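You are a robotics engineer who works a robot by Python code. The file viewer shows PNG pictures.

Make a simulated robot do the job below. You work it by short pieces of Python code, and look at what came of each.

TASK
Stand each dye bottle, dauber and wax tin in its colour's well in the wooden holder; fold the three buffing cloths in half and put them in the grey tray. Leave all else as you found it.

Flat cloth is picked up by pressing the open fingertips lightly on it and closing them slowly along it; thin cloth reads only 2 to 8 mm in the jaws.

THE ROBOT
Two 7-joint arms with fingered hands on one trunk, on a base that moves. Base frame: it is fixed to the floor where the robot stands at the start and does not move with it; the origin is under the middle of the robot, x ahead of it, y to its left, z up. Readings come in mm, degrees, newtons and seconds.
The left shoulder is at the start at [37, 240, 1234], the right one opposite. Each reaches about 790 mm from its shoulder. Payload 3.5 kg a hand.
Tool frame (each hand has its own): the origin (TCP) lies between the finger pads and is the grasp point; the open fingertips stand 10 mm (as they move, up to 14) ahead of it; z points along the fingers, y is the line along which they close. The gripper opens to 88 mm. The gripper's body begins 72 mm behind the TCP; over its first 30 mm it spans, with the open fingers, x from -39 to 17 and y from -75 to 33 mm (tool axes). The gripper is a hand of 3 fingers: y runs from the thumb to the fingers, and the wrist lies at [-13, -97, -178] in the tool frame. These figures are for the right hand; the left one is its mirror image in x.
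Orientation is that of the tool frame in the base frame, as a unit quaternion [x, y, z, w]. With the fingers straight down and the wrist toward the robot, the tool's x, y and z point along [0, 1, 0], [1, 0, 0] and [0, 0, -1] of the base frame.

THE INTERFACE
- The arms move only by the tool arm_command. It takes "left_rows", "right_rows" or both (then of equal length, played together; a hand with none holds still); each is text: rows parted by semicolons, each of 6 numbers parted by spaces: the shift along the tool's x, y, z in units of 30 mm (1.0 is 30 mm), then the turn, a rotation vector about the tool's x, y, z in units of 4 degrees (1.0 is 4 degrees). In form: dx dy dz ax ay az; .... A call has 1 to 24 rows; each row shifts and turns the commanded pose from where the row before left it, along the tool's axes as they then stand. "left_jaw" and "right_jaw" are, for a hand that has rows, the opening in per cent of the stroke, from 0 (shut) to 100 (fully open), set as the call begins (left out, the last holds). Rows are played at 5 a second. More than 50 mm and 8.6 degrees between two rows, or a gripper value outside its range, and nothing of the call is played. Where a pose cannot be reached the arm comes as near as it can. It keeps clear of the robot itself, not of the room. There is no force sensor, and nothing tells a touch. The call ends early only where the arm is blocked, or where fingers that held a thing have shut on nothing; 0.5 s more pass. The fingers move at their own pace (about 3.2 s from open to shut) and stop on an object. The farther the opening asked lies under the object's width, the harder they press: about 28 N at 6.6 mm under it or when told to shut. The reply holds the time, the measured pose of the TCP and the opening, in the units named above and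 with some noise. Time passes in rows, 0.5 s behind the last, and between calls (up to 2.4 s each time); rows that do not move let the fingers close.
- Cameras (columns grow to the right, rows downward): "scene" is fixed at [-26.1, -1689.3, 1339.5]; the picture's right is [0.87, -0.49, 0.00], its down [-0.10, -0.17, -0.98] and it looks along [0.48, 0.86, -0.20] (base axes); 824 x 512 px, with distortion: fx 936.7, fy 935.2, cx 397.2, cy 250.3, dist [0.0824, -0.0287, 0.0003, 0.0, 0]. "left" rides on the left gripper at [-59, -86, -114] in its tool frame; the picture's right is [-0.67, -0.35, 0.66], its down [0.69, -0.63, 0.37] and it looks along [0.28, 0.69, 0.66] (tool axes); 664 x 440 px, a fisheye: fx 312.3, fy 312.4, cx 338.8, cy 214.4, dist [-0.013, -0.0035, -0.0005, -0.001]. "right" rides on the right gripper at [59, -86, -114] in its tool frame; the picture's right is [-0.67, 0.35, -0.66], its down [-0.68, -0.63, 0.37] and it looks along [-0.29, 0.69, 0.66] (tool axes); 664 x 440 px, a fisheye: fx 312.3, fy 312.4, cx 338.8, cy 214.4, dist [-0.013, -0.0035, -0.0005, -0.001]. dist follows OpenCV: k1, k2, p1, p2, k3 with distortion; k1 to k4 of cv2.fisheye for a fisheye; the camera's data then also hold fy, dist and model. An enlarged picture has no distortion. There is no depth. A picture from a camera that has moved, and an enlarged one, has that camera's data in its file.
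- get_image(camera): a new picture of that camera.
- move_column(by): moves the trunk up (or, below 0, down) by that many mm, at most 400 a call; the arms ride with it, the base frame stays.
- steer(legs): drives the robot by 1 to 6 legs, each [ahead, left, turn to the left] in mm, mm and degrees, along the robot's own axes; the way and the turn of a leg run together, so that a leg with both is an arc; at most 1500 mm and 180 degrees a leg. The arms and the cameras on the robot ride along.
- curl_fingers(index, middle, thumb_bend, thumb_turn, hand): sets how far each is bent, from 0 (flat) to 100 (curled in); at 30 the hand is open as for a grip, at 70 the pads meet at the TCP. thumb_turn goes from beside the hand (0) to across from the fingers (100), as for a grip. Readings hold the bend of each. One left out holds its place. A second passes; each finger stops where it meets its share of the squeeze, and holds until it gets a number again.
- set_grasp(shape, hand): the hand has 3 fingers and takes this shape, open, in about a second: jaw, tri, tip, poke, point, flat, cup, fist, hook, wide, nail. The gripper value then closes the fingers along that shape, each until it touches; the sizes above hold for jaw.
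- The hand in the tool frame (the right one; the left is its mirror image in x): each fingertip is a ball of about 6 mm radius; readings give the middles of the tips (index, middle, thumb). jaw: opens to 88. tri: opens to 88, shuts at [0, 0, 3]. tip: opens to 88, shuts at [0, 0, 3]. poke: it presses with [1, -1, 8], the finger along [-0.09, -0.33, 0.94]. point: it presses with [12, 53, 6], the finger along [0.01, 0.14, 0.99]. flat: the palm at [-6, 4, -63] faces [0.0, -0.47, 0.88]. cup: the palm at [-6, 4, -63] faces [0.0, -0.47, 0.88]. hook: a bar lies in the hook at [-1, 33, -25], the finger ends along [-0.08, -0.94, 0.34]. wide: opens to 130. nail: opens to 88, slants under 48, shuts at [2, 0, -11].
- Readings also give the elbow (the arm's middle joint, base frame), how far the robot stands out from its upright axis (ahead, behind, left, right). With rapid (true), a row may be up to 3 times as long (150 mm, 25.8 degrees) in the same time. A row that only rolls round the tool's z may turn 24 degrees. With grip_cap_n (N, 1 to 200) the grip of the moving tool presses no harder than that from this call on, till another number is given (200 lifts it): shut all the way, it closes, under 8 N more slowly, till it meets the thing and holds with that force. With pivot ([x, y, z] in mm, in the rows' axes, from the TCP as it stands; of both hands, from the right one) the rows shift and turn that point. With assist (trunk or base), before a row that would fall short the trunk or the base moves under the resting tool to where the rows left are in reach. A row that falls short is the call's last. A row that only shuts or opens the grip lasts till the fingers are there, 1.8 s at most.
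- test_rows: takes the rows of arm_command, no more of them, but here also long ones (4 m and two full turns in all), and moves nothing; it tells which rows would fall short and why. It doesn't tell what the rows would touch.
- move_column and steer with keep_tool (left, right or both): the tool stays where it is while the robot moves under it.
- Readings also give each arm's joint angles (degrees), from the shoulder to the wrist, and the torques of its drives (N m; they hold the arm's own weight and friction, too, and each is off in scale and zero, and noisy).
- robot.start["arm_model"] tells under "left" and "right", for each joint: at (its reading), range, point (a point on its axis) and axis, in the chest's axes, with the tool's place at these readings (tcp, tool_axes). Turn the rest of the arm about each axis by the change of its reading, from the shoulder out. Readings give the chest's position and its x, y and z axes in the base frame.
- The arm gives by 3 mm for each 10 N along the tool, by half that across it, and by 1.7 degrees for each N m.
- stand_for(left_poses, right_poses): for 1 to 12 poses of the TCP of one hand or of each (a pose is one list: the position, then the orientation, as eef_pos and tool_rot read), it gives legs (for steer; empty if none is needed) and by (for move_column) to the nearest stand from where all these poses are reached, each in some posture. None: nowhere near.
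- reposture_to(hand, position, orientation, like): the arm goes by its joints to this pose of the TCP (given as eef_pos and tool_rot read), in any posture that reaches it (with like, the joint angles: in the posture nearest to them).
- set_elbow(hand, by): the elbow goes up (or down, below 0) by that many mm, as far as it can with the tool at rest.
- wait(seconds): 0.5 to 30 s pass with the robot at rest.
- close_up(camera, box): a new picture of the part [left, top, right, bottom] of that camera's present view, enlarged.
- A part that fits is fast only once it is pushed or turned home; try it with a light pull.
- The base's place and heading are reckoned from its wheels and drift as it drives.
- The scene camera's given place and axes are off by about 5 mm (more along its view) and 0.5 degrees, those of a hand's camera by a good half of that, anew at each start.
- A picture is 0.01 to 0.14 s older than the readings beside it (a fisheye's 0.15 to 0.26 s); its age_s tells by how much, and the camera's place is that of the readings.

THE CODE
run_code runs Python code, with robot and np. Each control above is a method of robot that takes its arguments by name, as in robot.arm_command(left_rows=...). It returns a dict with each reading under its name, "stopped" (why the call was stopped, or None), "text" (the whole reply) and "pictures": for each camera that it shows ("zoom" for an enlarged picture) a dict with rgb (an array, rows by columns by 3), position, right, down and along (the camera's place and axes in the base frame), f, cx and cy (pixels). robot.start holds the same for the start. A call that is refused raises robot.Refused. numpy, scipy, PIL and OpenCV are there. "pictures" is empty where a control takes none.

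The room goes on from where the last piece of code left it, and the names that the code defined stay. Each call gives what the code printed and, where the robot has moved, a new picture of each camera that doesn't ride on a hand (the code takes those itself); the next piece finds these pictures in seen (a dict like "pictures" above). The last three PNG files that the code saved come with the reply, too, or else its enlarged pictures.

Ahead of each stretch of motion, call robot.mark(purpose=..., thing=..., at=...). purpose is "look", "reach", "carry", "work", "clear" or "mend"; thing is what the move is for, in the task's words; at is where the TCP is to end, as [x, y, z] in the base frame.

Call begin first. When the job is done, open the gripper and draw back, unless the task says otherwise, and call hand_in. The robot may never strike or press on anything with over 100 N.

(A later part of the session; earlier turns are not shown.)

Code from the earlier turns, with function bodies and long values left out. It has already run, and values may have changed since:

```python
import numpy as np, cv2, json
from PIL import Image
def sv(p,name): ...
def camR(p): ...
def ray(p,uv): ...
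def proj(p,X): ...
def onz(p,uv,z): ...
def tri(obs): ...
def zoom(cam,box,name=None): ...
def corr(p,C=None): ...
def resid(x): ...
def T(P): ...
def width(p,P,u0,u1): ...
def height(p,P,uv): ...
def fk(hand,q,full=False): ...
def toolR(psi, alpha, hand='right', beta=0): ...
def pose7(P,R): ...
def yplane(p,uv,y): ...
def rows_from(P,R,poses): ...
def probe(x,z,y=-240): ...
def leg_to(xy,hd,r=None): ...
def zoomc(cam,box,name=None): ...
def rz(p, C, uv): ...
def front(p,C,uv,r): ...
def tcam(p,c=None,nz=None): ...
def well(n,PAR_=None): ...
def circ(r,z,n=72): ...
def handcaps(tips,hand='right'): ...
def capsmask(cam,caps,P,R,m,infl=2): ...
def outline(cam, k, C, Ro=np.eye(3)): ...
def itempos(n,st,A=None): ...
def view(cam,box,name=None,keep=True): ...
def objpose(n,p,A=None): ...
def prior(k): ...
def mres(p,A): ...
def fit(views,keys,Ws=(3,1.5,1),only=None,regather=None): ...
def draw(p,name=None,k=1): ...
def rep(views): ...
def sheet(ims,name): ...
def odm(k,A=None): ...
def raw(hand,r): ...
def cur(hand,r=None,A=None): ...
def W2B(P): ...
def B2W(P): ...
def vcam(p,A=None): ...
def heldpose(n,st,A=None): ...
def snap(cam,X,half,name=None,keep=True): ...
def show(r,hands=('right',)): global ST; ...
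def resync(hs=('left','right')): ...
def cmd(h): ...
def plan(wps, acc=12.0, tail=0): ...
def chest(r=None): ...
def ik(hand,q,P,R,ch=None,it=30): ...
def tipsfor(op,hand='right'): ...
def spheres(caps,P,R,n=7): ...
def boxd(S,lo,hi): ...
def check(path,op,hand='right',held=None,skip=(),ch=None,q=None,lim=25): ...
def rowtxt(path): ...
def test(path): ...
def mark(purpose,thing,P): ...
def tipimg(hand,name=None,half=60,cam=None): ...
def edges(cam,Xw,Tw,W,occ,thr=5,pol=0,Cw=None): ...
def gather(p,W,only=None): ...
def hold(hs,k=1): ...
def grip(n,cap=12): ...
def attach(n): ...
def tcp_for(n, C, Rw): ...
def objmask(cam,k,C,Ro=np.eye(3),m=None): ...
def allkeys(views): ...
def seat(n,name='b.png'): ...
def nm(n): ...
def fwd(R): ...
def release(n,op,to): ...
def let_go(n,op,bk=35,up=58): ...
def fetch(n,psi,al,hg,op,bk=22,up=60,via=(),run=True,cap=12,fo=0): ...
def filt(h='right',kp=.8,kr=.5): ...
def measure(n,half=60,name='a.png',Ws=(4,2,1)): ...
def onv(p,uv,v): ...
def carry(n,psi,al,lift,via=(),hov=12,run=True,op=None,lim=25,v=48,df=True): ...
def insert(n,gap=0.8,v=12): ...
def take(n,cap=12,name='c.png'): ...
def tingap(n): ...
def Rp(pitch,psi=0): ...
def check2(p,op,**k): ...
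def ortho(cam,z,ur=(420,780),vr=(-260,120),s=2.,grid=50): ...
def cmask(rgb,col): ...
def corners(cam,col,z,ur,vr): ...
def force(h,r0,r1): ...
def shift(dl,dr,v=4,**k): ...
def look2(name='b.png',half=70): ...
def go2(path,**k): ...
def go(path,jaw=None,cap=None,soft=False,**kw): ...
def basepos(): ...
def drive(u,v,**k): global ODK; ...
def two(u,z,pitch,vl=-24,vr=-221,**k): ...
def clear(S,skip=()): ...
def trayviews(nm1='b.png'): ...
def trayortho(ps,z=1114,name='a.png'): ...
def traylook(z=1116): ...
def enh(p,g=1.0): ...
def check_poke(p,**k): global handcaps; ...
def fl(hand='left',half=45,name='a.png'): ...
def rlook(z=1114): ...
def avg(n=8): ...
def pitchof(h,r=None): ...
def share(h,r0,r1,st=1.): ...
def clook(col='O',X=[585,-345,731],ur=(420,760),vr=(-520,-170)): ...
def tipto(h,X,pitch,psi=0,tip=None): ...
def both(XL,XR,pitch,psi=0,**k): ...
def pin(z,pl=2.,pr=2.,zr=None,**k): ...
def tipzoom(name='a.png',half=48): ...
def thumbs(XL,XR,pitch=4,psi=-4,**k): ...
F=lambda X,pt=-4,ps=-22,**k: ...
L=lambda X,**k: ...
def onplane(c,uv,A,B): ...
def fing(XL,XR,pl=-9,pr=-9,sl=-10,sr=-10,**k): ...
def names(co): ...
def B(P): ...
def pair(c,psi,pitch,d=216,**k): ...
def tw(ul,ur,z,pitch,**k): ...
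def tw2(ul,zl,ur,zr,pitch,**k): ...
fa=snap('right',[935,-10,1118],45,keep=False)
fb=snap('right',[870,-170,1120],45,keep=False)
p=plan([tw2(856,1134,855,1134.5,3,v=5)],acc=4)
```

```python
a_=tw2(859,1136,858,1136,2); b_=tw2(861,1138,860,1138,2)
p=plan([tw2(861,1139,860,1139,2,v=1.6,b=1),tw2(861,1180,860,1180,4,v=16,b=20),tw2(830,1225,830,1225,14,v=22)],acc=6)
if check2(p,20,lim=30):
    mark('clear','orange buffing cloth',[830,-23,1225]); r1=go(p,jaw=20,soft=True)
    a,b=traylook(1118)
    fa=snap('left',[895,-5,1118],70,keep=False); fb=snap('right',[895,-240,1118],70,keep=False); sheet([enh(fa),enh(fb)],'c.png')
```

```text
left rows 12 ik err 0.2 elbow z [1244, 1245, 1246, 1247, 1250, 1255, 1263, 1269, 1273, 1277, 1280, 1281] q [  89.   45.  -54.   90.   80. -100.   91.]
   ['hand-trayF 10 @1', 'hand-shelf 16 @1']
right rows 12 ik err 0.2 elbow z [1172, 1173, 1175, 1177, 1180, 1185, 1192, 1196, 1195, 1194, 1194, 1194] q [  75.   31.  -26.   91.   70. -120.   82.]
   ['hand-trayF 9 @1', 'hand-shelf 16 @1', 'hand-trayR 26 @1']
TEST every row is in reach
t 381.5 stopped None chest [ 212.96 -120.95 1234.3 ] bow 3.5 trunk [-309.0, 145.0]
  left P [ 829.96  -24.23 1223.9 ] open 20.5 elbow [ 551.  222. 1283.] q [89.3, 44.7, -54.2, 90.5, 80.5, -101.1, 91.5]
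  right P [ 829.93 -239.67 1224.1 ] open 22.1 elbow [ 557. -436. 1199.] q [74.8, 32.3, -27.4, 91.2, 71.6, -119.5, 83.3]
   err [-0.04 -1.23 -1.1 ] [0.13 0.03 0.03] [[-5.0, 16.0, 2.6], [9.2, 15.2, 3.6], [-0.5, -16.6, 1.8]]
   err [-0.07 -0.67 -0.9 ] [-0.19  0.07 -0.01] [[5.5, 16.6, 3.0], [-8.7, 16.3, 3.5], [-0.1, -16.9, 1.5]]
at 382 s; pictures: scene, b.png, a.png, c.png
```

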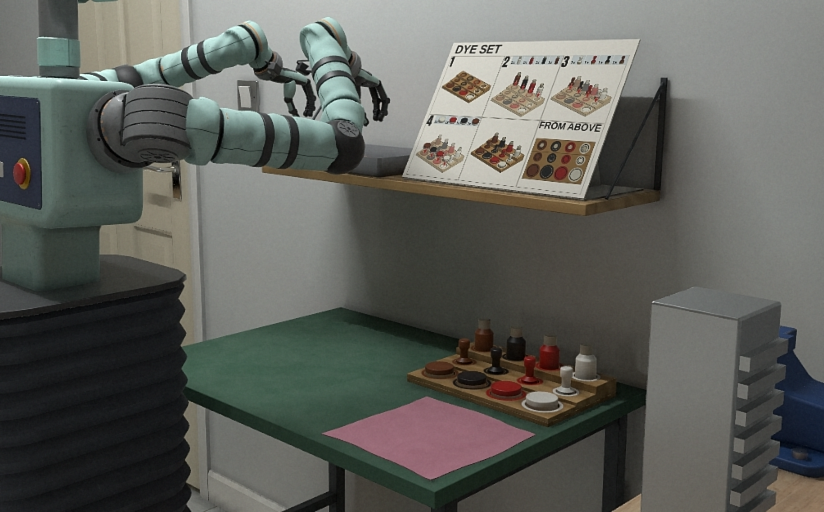

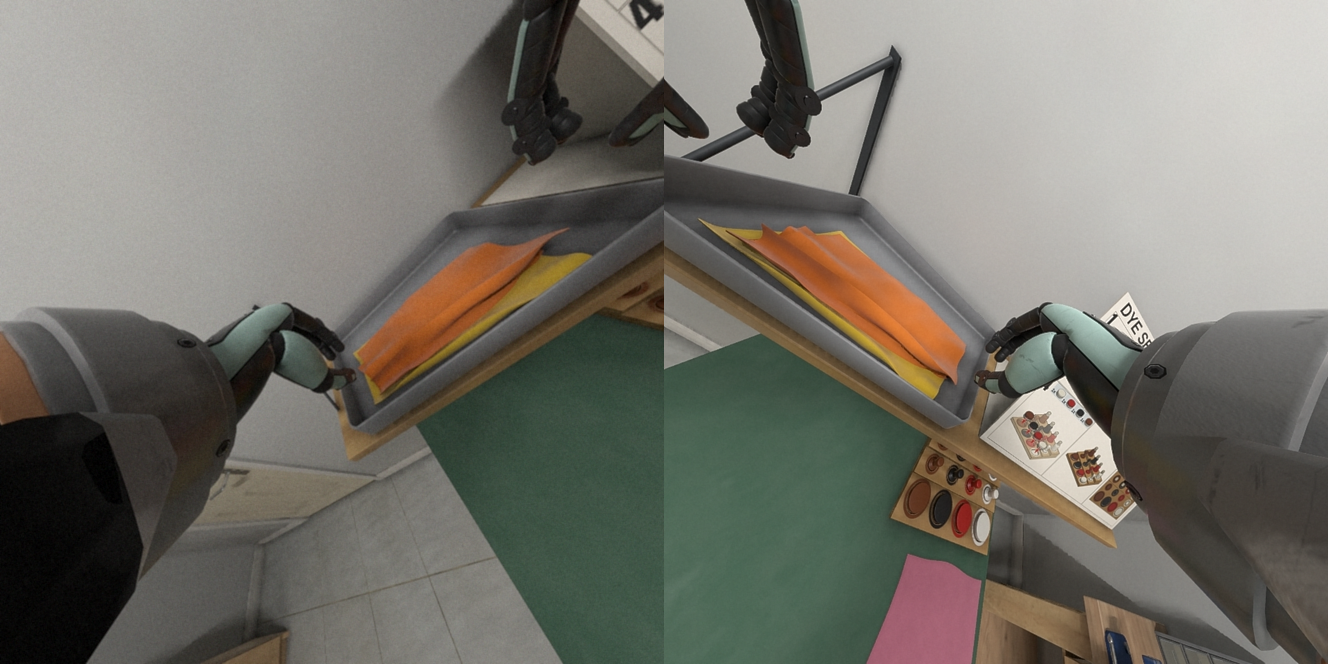

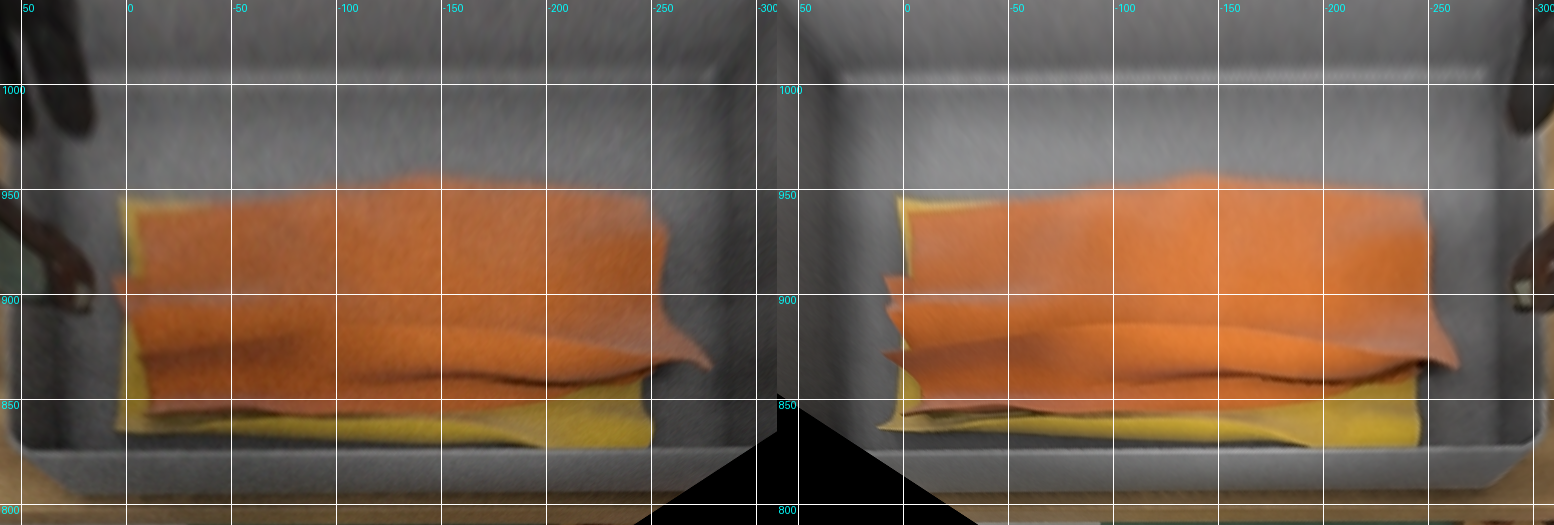

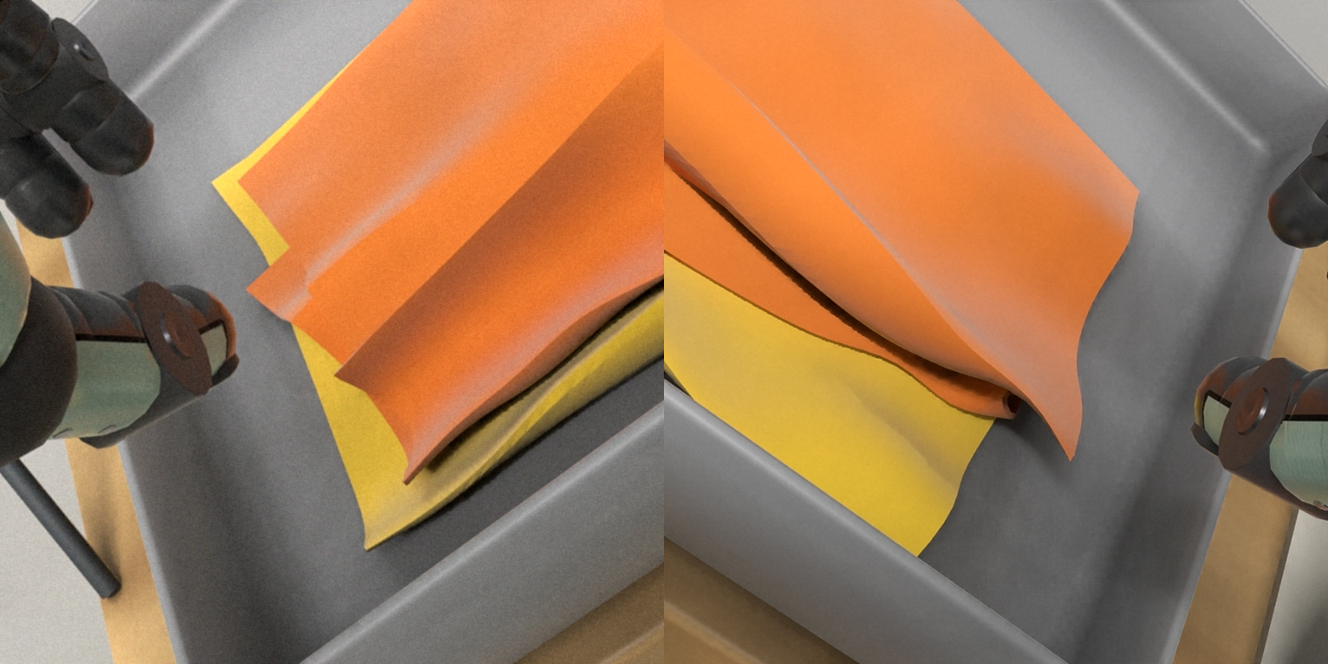

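```python
la=snap('left',[865,-10,1125],48,keep=False); lb=snap('right',[865,-10,1125],48,keep=False); sheet([enh(la),enh(lb)],'a.png')
ra=snap('left',[865,-240,1125],48,keep=False); rb=snap('right',[865,-240,1125],48,keep=False); sheet([enh(ra),enh(rb)],'b.png')
```

```text
at 382 s; pictures: a.png, b.png
```

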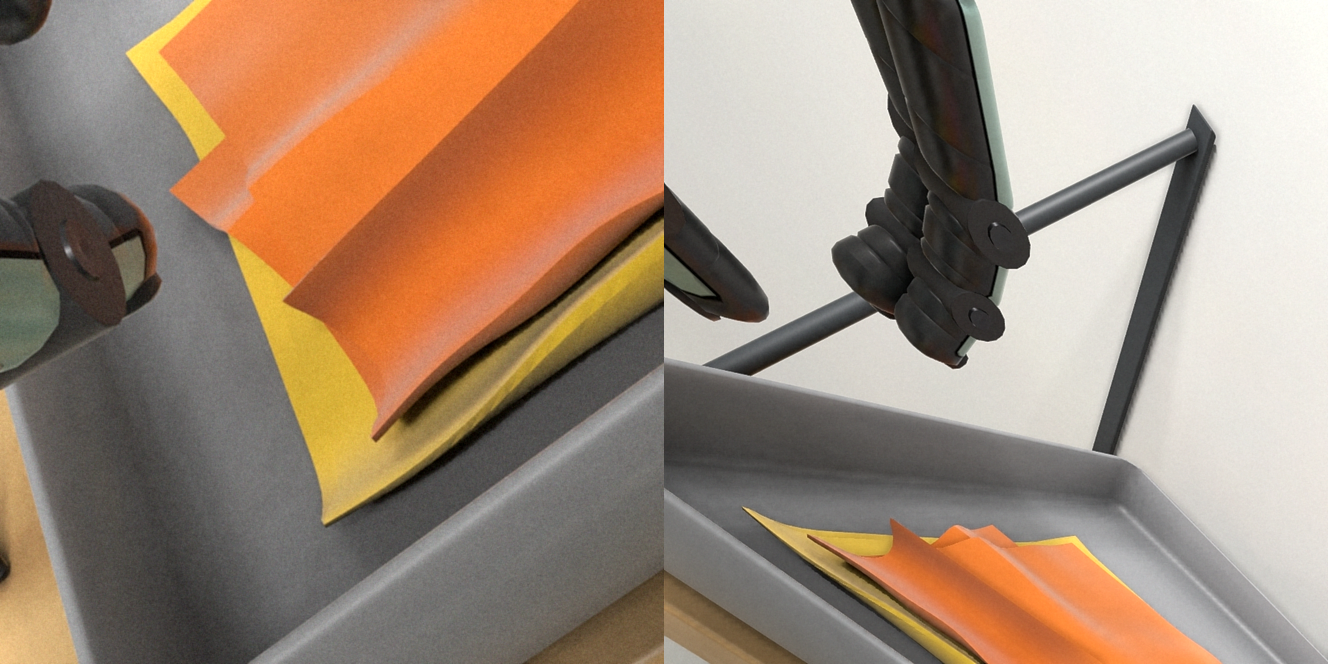

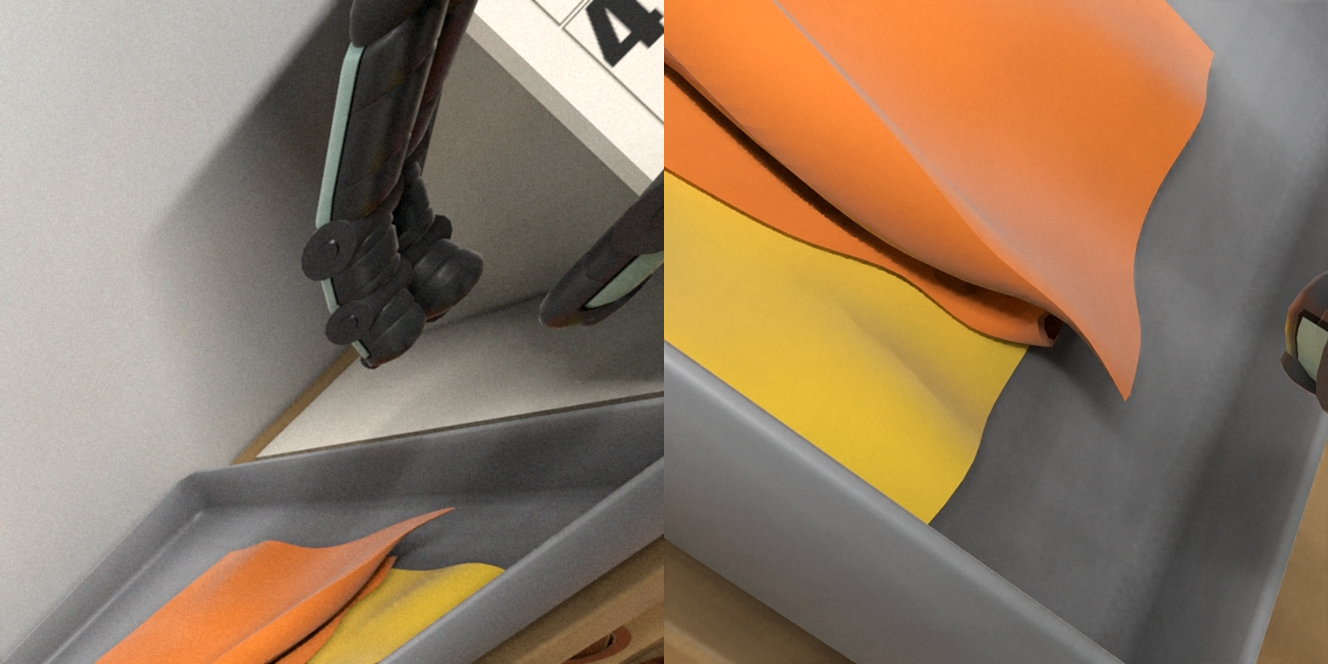

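```python
A_,B_=vcam(la),vcam(lb)
for n,(a1,b1) in dict(fin=((284,300),(892,519)),front=((374,439),(808,536)),yfold=((325,524),(744,508)),bcorner=((170,190),(993,526)),ycorner=((127,52),(1074,537)),valley=((328,326),(885,555))).items(): print(n,tri([(A_,a1),(B_,(b1[0]-664,b1[1]))]))
A_,B_=vcam(ra),vcam(rb)
for n,(a1,b1) in dict(fin=((454,508),(1128,400)),roll=((397,557),(1050,343)),tcorner=((229,553),(1213,54)),hump=((267,541),(1205,110))).items(): print(n,tri([(A_,a1),(B_,(b1[0]-664,b1[1]))]))
a=snap('left',[905,-110,1115],150,keep=False); b=snap('right',[905,-135,1115],150,keep=False)
sheet([ortho(vcam(q_),1134,(810,960),(-290,30),s=2.5)[0] for q_ in(a,b)],'a.png')
```

```text
fin (array([ 853.07,  -14.29, 1141.86]), [0.5, 0.5])
front (array([ 832.97,  -13.33, 1132.24]), [0.5, 0.5])
yfold (array([ 829.35,    0.72, 1128.77]), [0.6, 0.6])
bcorner (array([ 905.85,    6.06, 1119.35]), [0.4, 0.4])
ycorner (array([ 946.46,    3.36, 1116.2 ]), [0.0, 0.0])
valley (array([ 854.52,  -12.56, 1123.92]), [2.2, 2.2])
fin (array([ 846.79, -255.07, 1141.8 ]), [0.6, 0.6])
roll (array([ 857.49, -245.07, 1125.45]), [0.9, 0.9])
tcorner (array([ 948.34, -247.92, 1115.49]), [0.4, 0.4])
hump (array([ 919.56, -248.15, 1127.93]), [0.8, 0.8])
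at 382 s; pictures: a.png
```

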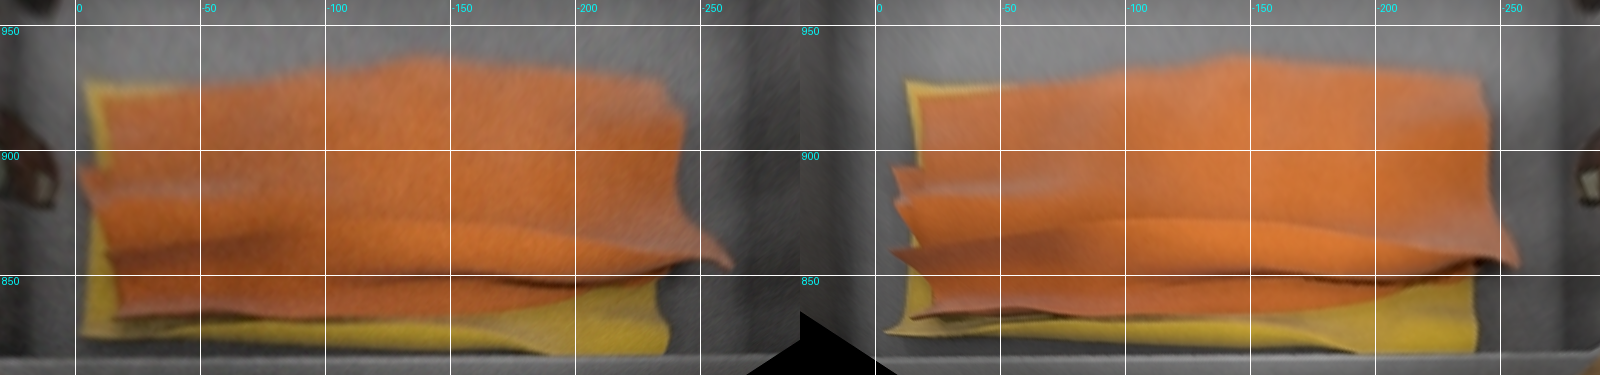

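```python
for h in('left','right'): filt(h,.8,.5)
def tw3(ul,vl,zl,ur,vr,zr,pitch,**k): return dict(left=(np.array([ul,vl,zl],float),Rp(pitch)),right=(np.array([ur,vr,zr],float),Rp(pitch)),**k)
p=plan([tw3(856,-25,1172,855,-241,1172,-1,v=22,b=14),tw3(856,-25,1135.8,855,-241,1135.8,-2,v=10)],acc=6)
if check2(p,17,lim=30):
    mark('mend','orange buffing cloth',[856,-25,1136]); r0=go(p,jaw=17,soft=True)
    sheet([tipimg('left',half=35),tipimg('right',half=35)],'a.png'); sheet([enh(snap('right',cur('left')[0],40,keep=False)),enh(snap('left',cur('right')[0],40,keep=False))],'b.png')
```

```text
left rows 10 ik err 0.3 elbow z [1280, 1278, 1276, 1273, 1271, 1269, 1264, 1259, 1254, 1251] q [ 86.  36. -56.  70.  86. -97.  79.]
   ['hand-trayF 13 @10', 'hand-shelf 17 @10']
right rows 10 ik err 0.3 elbow z [1197, 1198, 1199, 1201, 1203, 1203, 1200, 1194, 1189, 1185] q [  74.   27.  -30.   72.   74. -114.   74.]
   ['hand-trayF 12 @10', 'hand-shelf 17 @10', 'hand-trayR 23 @10']
TEST every row is in reach
t 384.0 stopped None chest [ 213.59 -120.93 1234.3 ] bow 3.5 trunk [-309.0, 145.0]
  left P [ 855.9   -24.94 1135.5 ] open 15.5 elbow [ 564.  186. 1252.] q [86.1, 36.1, -55.8, 71.4, 86.4, -97.8, 79.6]
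  right P [ 854.63 -241.79 1134.8 ] open 16.5 elbow [ 560. -412. 1186.] q [74.2, 27.3, -29.4, 72.7, 74.3, -114.9, 74.6]
   err [-0.1   0.06 -0.3 ] [-0.07 -0.19 -0.03] [[-4.3, 14.0, 3.7], [8.7, 15.4, 3.5], [-0.4, -15.0, 2.8]]
   err [-0.37 -0.79 -1.  ] [-0.27  0.09 -0.02] [[4.6, 14.9, 2.8], [-8.8, 14.1, 2.7], [0.5, -15.0, 3.3]]
at 384 s; pictures: scene, a.png, b.png
```

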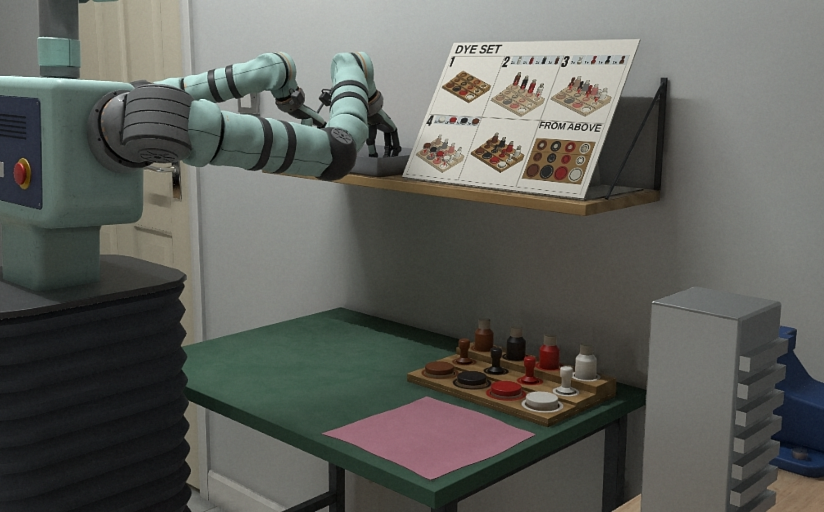

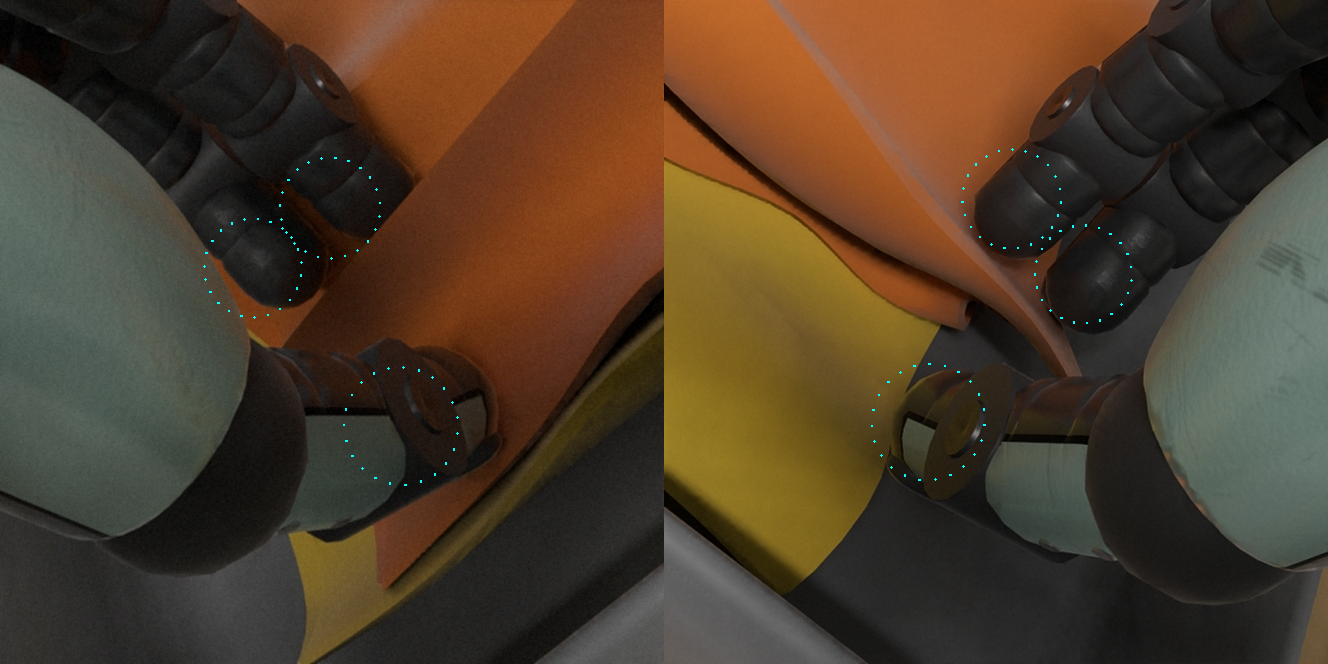

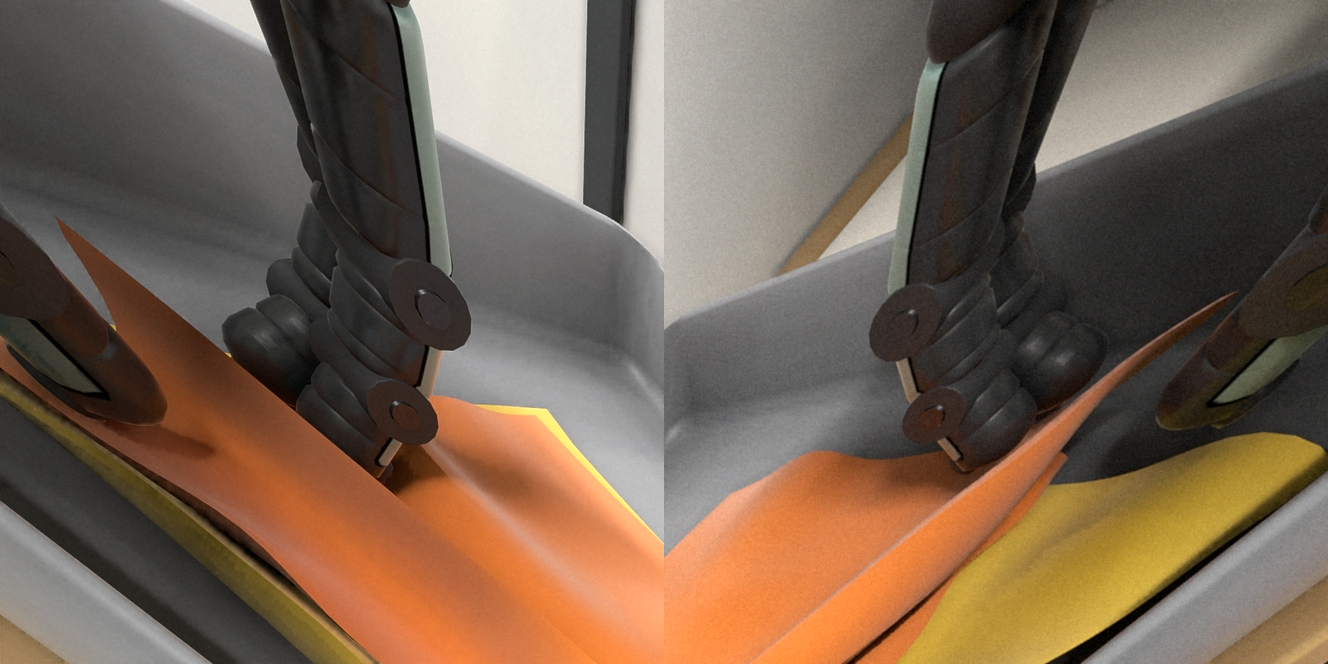

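```python
w={'left':(cmd('left')[0]+[1,0,-1],cmd('left')[1]),'right':(cmd('right')[0]+[4,-1,-2],cmd('right')[1])}
r4=go({h:[v]*6 for h,v in w.items()},jaw=0,cap=25,soft=True)
for h in('left','right'): print(h,'F',force(h,r0,r4).round(1))
sheet([tipimg('left',half=35),tipimg('right',half=35)],'a.png'); sheet([enh(snap('right',cur('left')[0],40,keep=False)),enh(snap('left',cur('right')[0],40,keep=False))],'b.png')
```

```text
t 385.7 stopped None chest [ 213.37 -120.97 1234.3 ] bow 3.5 trunk [-309.0, 145.0]
  left P [ 856.59  -24.72 1134.6 ] open 0.0 elbow [ 564.  186. 1251.] q [86.0, 36.0, -55.8, 71.1, 86.3, -97.5, 79.4]
  right P [ 858.5  -242.08 1133.7 ] open 0.0 elbow [ 561. -410. 1187.] q [74.5, 27.0, -29.5, 71.3, 73.6, -113.7, 73.4]
   err [-0.41  0.28 -0.2 ] [-0.07 -0.19 -0.03] [[-5.5, 1.8, 4.0], [8.8, 0.2, 3.3], [-1.0, -6.1, 3.8]]
   err [-0.5  -0.08 -0.1 ] [-0.27  0.09 -0.02] [[5.7, 3.5, 4.2], [-10.3, 1.9, 5.3], [-0.4, -6.7, 4.1]]
left F [-3.1 -0.   1.4]
right F [-3.4 -0.2  1. ]
at 386 s; pictures: scene, a.png, b.png
```

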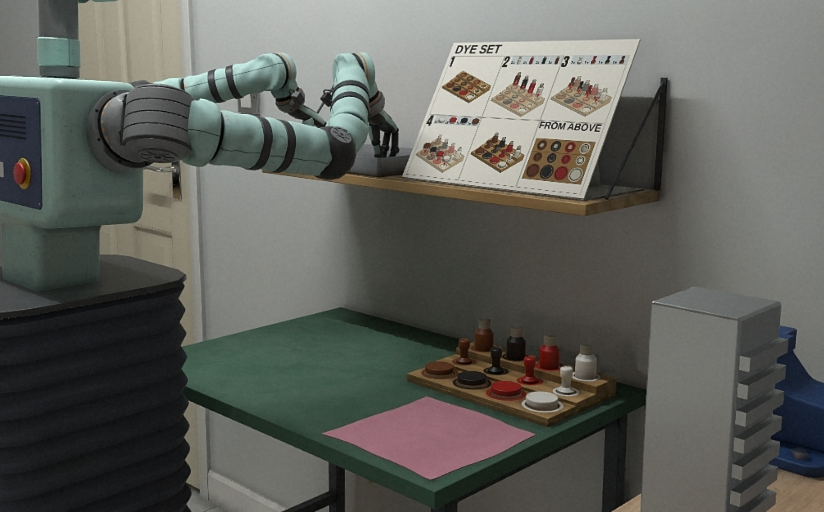

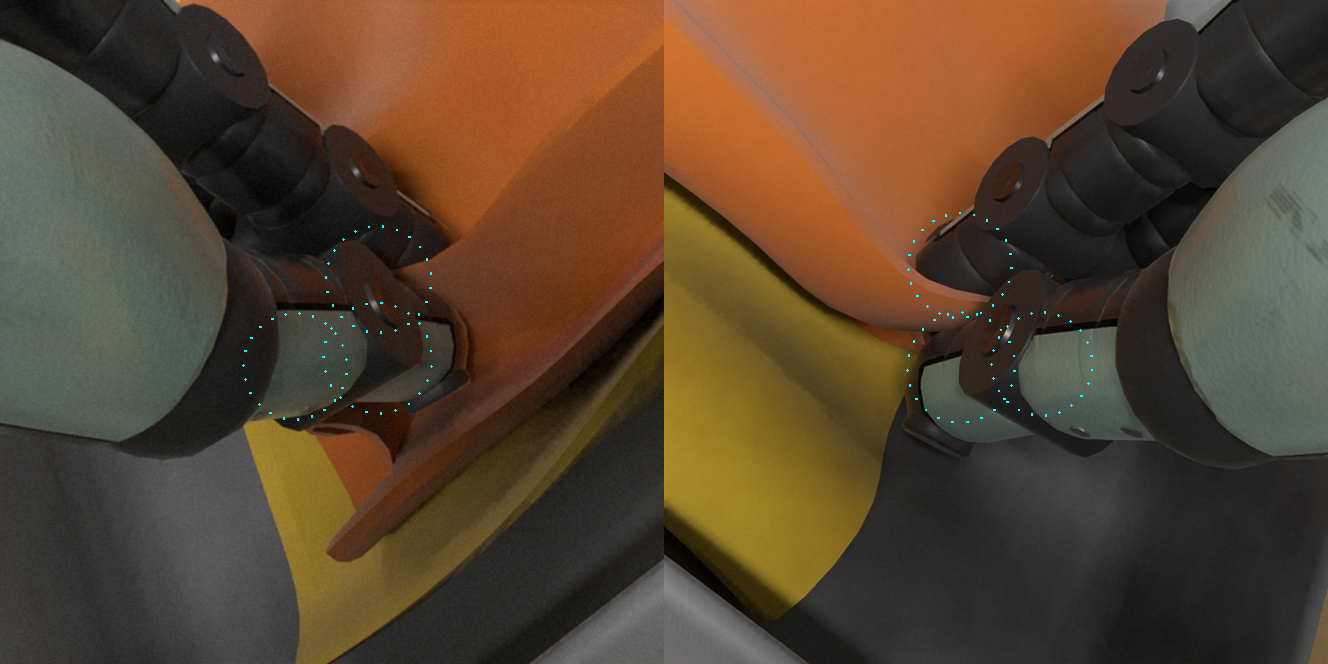

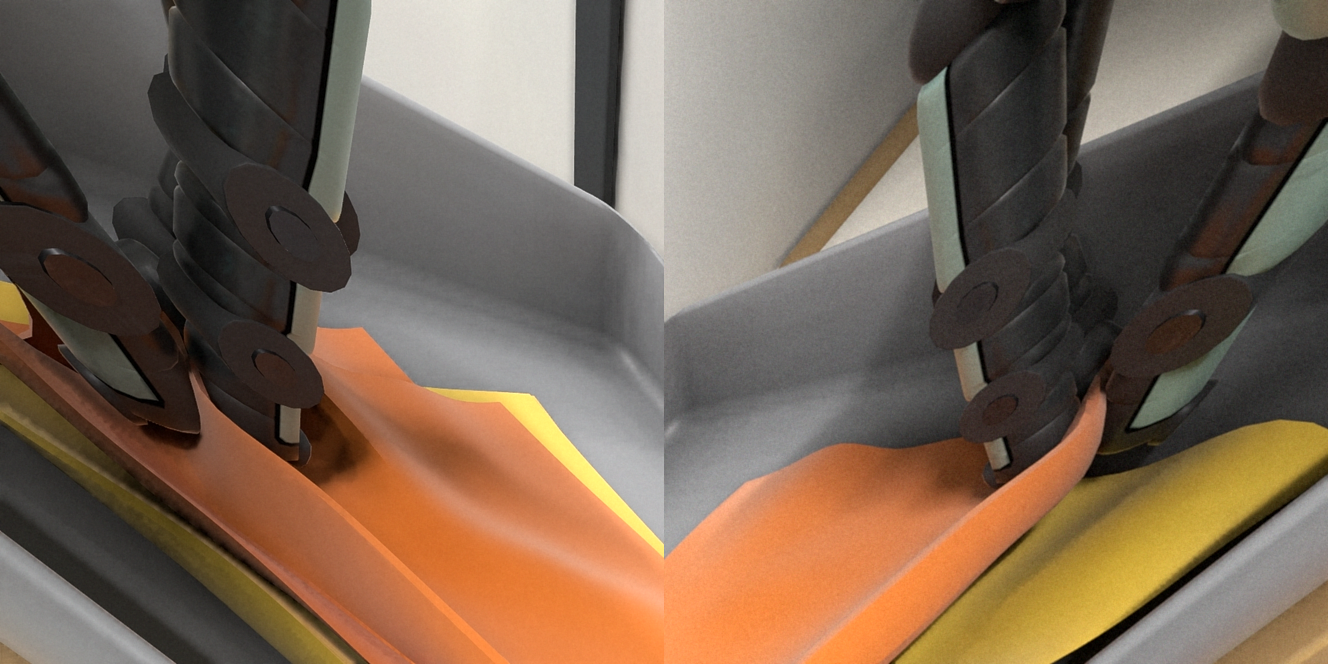

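```python
p=plan([tw3(866,-24,1185,866,-242,1185,8,v=12,b=25),tw3(925,-18,1268,925,-237,1268,28,v=22,b=25),tw3(976,-17,1270,976,-236,1270,36,v=16)],acc=5)
if check2(p,2,lim=45):
    r1=go(p,soft=True)
    s=snap('scene',[970,-124,1200],170,keep=False); Image.fromarray(s['rgb']).save('a.png')
    fa=snap('left',[985,-70,1170],130,keep=False); fb=snap('right',[985,-180,1170],130,keep=False); sheet([enh(fa),enh(fb)],'b.png')
    a=snap('left',[915,-90,1115],150,keep=False); b=snap('right',[915,-155,1115],150,keep=False); trayortho([a,b],1115,'c.png')
```

```text
left rows 16 ik err 0.3 elbow z [1251, 1253, 1256, 1259, 1263, 1266, 1269, 1273, 1276, 1279, 1282, 1282, 1282, 1281, 1280, 1280] q [ 93.  33. -56.  57.  47. -62.  70.]
   ['hand-shelf 18 @1', 'hand-trayF 18 @1', 'hand-wall 36 @16', 'hand-trayL 40 @1']
right rows 16 ik err 0.3 elbow z [1187, 1188, 1190, 1193, 1195, 1199, 1204, 1209, 1215, 1221, 1226, 1231, 1234, 1236, 1239, 1240] q [ 85.  27. -35.  57.  38. -67.  60.]
   ['hand-shelf 17 @1', 'hand-trayF 18 @1', 'hand-trayR 22 @1', 'hand-wall 36 @16']
TEST every row is in reach
t 389.7 stopped None chest [ 213.59 -120.93 1234.6 ] bow 3.5 trunk [-309.0, 145.0]
  left P [ 976.31  -17.2  1269.4 ] open 0.0 elbow [ 567.  162. 1282.] q [92.7, 33.3, -56.5, 57.7, 47.3, -62.8, 71.2]
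  right P [ 975.74 -235.92 1269.6 ] open 0.0 elbow [ 569. -391. 1240.] q [84.8, 27.0, -34.4, 58.2, 37.4, -68.6, 60.0]
   err [ 0.31 -0.2  -0.6 ] [-0.09 -0.03  0.01] [[-5.5, 1.8, 4.0], [9.0, -1.9, 2.8], [-1.6, -4.8, 2.9]]
   err [-0.26  0.08 -0.4 ] [ 0.1   0.2  -0.19] [[5.9, 4.2, 3.4], [-9.2, 2.3, 4.9], [-0.4, -6.7, 4.1]]
at 390 s; pictures: scene, a.png, b.png, c.png
```

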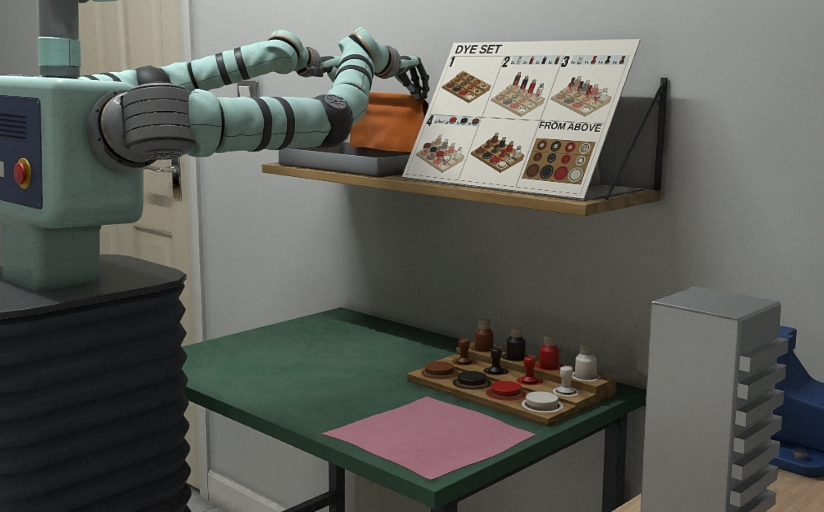

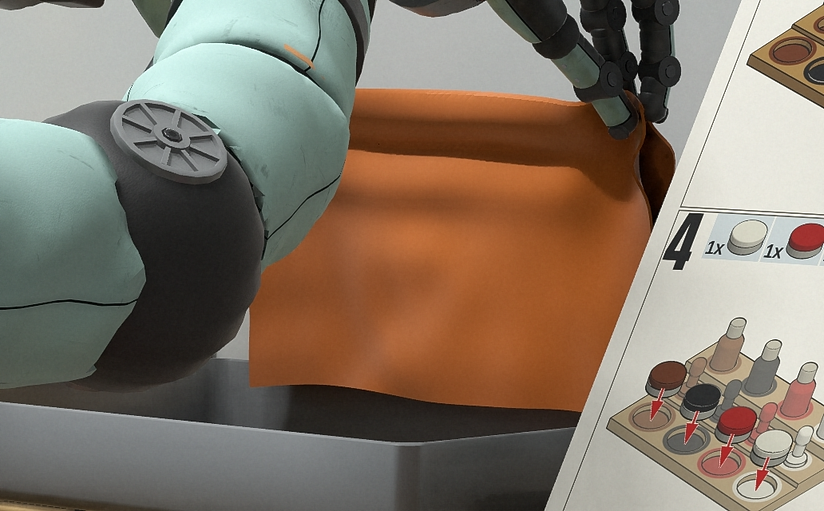

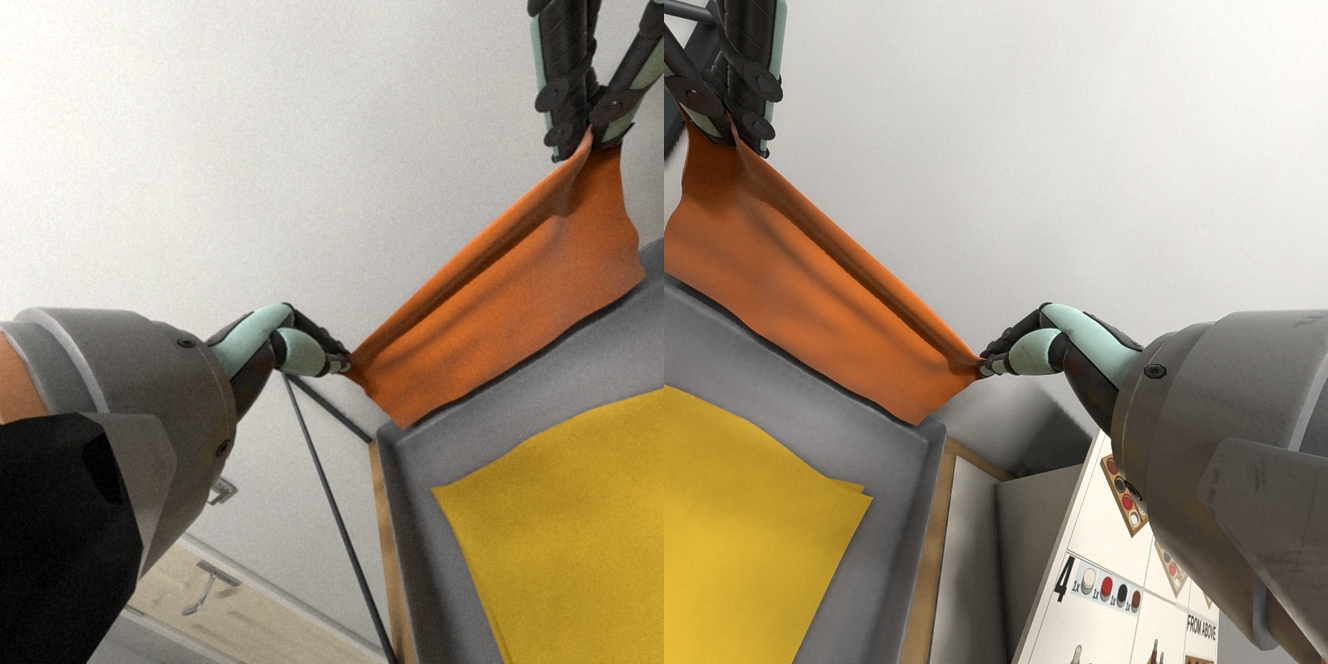

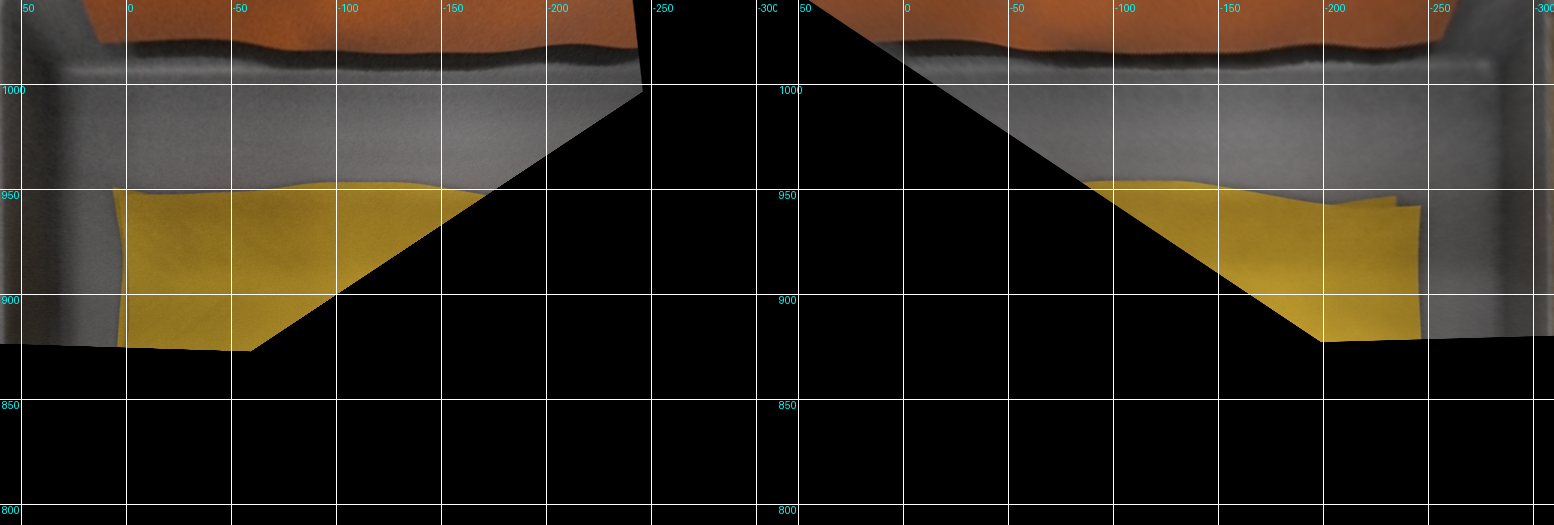

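```python
ca,cb,cs_=vcam(fa),vcam(fb),vcam(s)
print('near R',tri([(ca,(646,277)),(cb,(916-664,427))]))
print('near L',tri([(ca,(402,430)),(cs_,(250,387))]))
```

```text
near R (array([1001.26, -248.85, 1135.51]), [0.1, 0.1])
near L (array([ 997.72,    3.45, 1137.89]), [1.1, 1.1])
at 390 s; pictures: none, as the robot has not moved
```

```python
for h in('left','right'): filt(h,.8,.5)
def t4(u,z,pitch,**k): return tw3(u,-17,z,u,-236,z,pitch,**k)
p=plan([t4(976,1246,36,v=9,b=5),t4(955,1241.5,35,v=10,b=8),t4(935,1231,32,v=12,b=12),t4(905,1204,24,v=14,b=15),t4(878,1168,14,v=13,b=12),t4(863,1145,6,v=11,b=6),t4(858,1134,3,v=7)],acc=5)
if check2(p,2,lim=25):
    mark('carry','orange buffing cloth',[858,-17,1134]); r1=go(p,soft=True)
    a=snap('left',[915,-90,1120],140,keep=False); b=snap('right',[915,-160,1120],140,keep=False); trayortho([a,b],1116,'a.png'); sheet([enh(a),enh(b)],'b.png')
```

```text
left rows 25 ik err 0.2 elbow z [1277, 1272, 1268, 1265, 1263, 1261, 1260, 1258, 1257, 1256, 1255, 1253, 1252, 1251, 1250, 1248, 1247, 1247, 1246, 1246, 1245, 1244, 1244, 1243, 1242] q [ 84.  38. -56.  76.  80. -94.  81.]
   ['hand-trayF 13 @25', 'hand-shelf 16 @25']
right rows 25 ik err 0.2 elbow z [1235, 1229, 1224, 1218, 1213, 1208, 1205, 1201, 1197, 1195, 1191, 1188, 1185, 1183, 1180, 1178, 1176, 1175, 1174, 1174, 1173, 1172, 1172, 1171, 1170] q [  72.   26.  -29.   76.   67. -111.   74.]
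   ['hand-trayF 13 @25', 'hand-shelf 16 @25']
TEST every row is in reach
t 392.8 stopped None chest [ 213.59 -120.93 1233.5 ] bow 3.5 trunk [-309.0, 145.0]
  left P [ 906.3   -16.85 1205.  ] open 0.0 elbow [ 558.  206. 1256.] q [86.0, 40.0, -55.7, 78.4, 59.5, -81.7, 81.4]
  right P [ 907.42 -236.17 1204.5 ] open 0.0 elbow [ 559. -423. 1192.] q [74.7, 30.0, -32.1, 78.3, 49.3, -90.9, 69.0]
   err [-0.61  0.15 -0.19] [0.04 0.06 0.1 ] [[-5.5, 1.8, 4.0], [9.6, -1.0, 1.7], [-1.6, -4.8, 2.9]]
   err [ 0.52 -0.17 -0.69] [-0.11  0.08  0.06] [[5.9, 4.2, 3.4], [-9.2, 2.3, 4.9], [-0.4, -6.7, 4.1]]
t 395.8 stopped None chest [ 212.96 -120.95 1233.6 ] bow 3.5 trunk [-309.0, 145.0]
  left P [ 856.71  -16.84 1135.4 ] open 0.0 elbow [ 558.  203. 1244.] q [83.9, 38.9, -55.7, 77.5, 80.8, -95.0, 81.9]
  right P [ 858.12 -236.24 1134.1 ] open 0.0 elbow [ 557. -415. 1173.] q [71.9, 27.3, -29.6, 77.1, 68.1, -110.9, 74.6]
   err [-1.29  0.16  1.4 ] [-0.08 -0.35  0.22] [[-7.6, 4.7, 4.0], [9.6, -1.0, 1.7], [-1.1, -3.8, 2.6]]
   err [ 0.12 -0.24  0.1 ] [-0.04 -0.19 -0.1 ] [[5.3, 3.0, 3.6], [-9.2, 2.3, 4.9], [-0.4, -6.7, 4.1]]
at 396 s; pictures: scene, a.png, b.png
```

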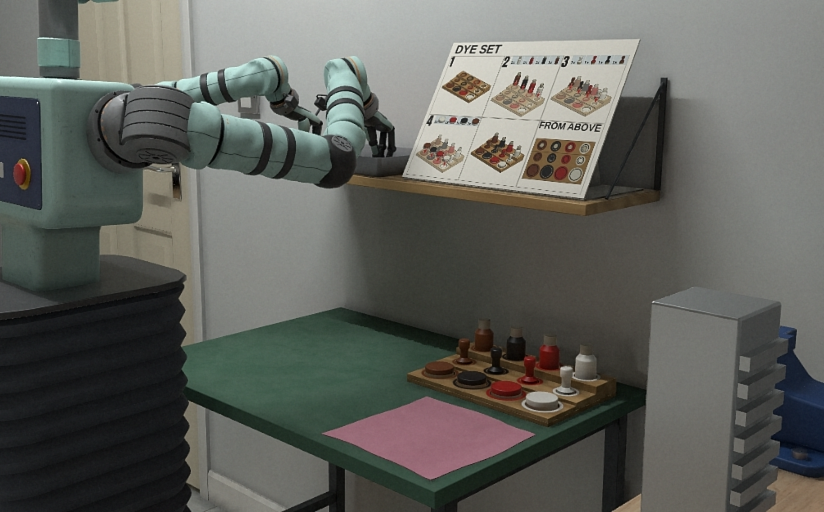

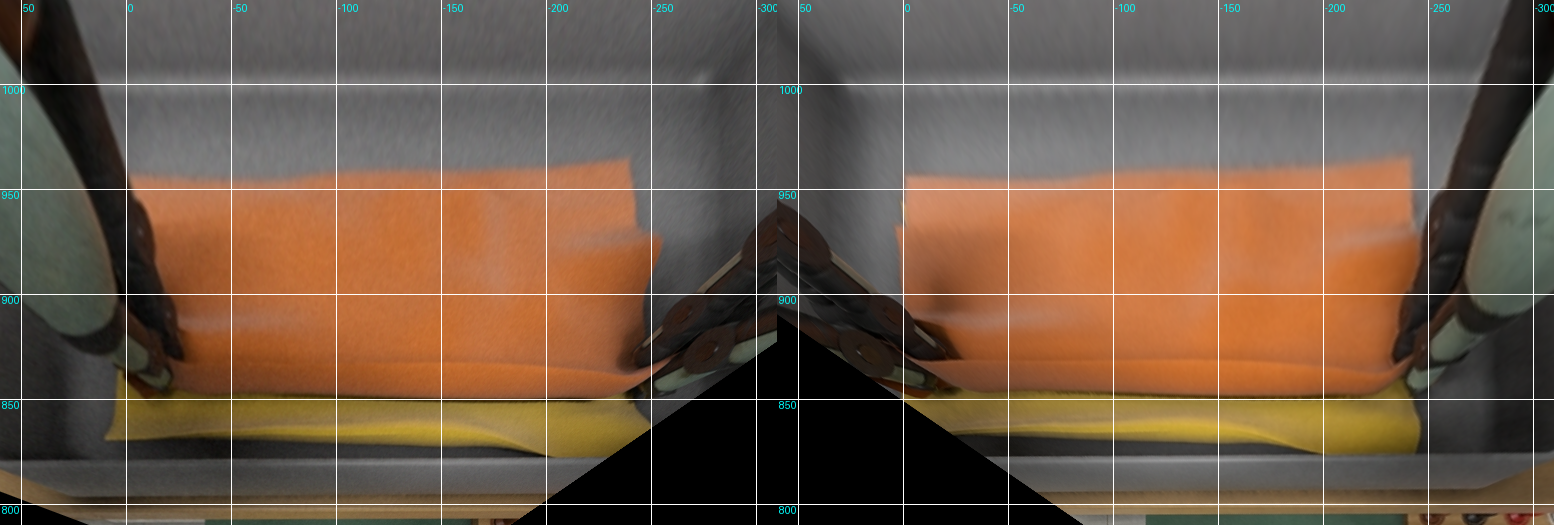

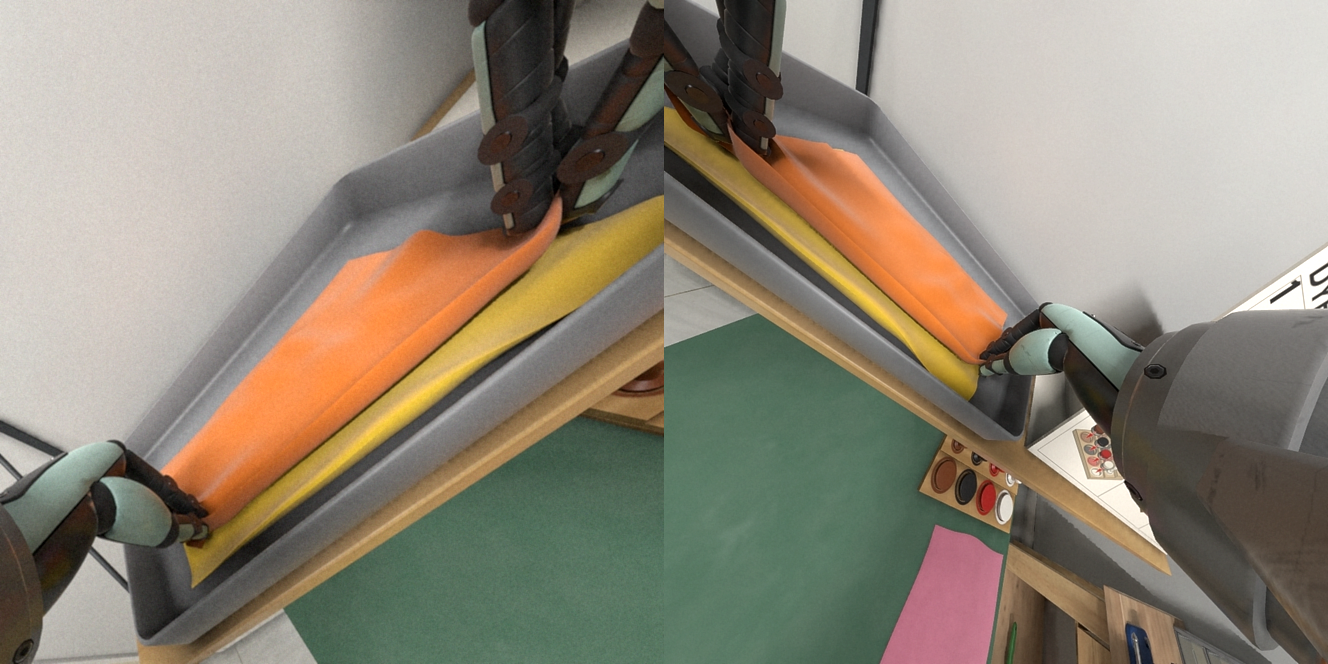

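```python
def gray(p_,lo=1,hi=99):
    g=p_['rgb'].astype(float); m=(g[...,0]>g[...,2]*1.5); y=g[...,1]+g[...,2]; a_,b_=np.percentile(y[m],[lo,hi]); y=cv2.GaussianBlur(y,(0,0),1.); return Image.fromarray(np.clip((y-a_)/(b_-a_)*255,0,255).astype(np.uint8)).convert('RGB')
fa=snap('left',[930,-230,1118],42,keep=False); fb=snap('right',[930,-230,1118],42,keep=False); sheet([enh(fa),enh(fb)],'a.png')
fc=snap('right',[930,-15,1118],42,keep=False); fd=snap('right',[930,-140,1118],55,keep=False); sheet([enh(fc),enh(fd)],'b.png'); sheet([gray(fb),gray(fd)],'c.png')
```

```text
at 396 s; pictures: a.png, b.png, c.png
```

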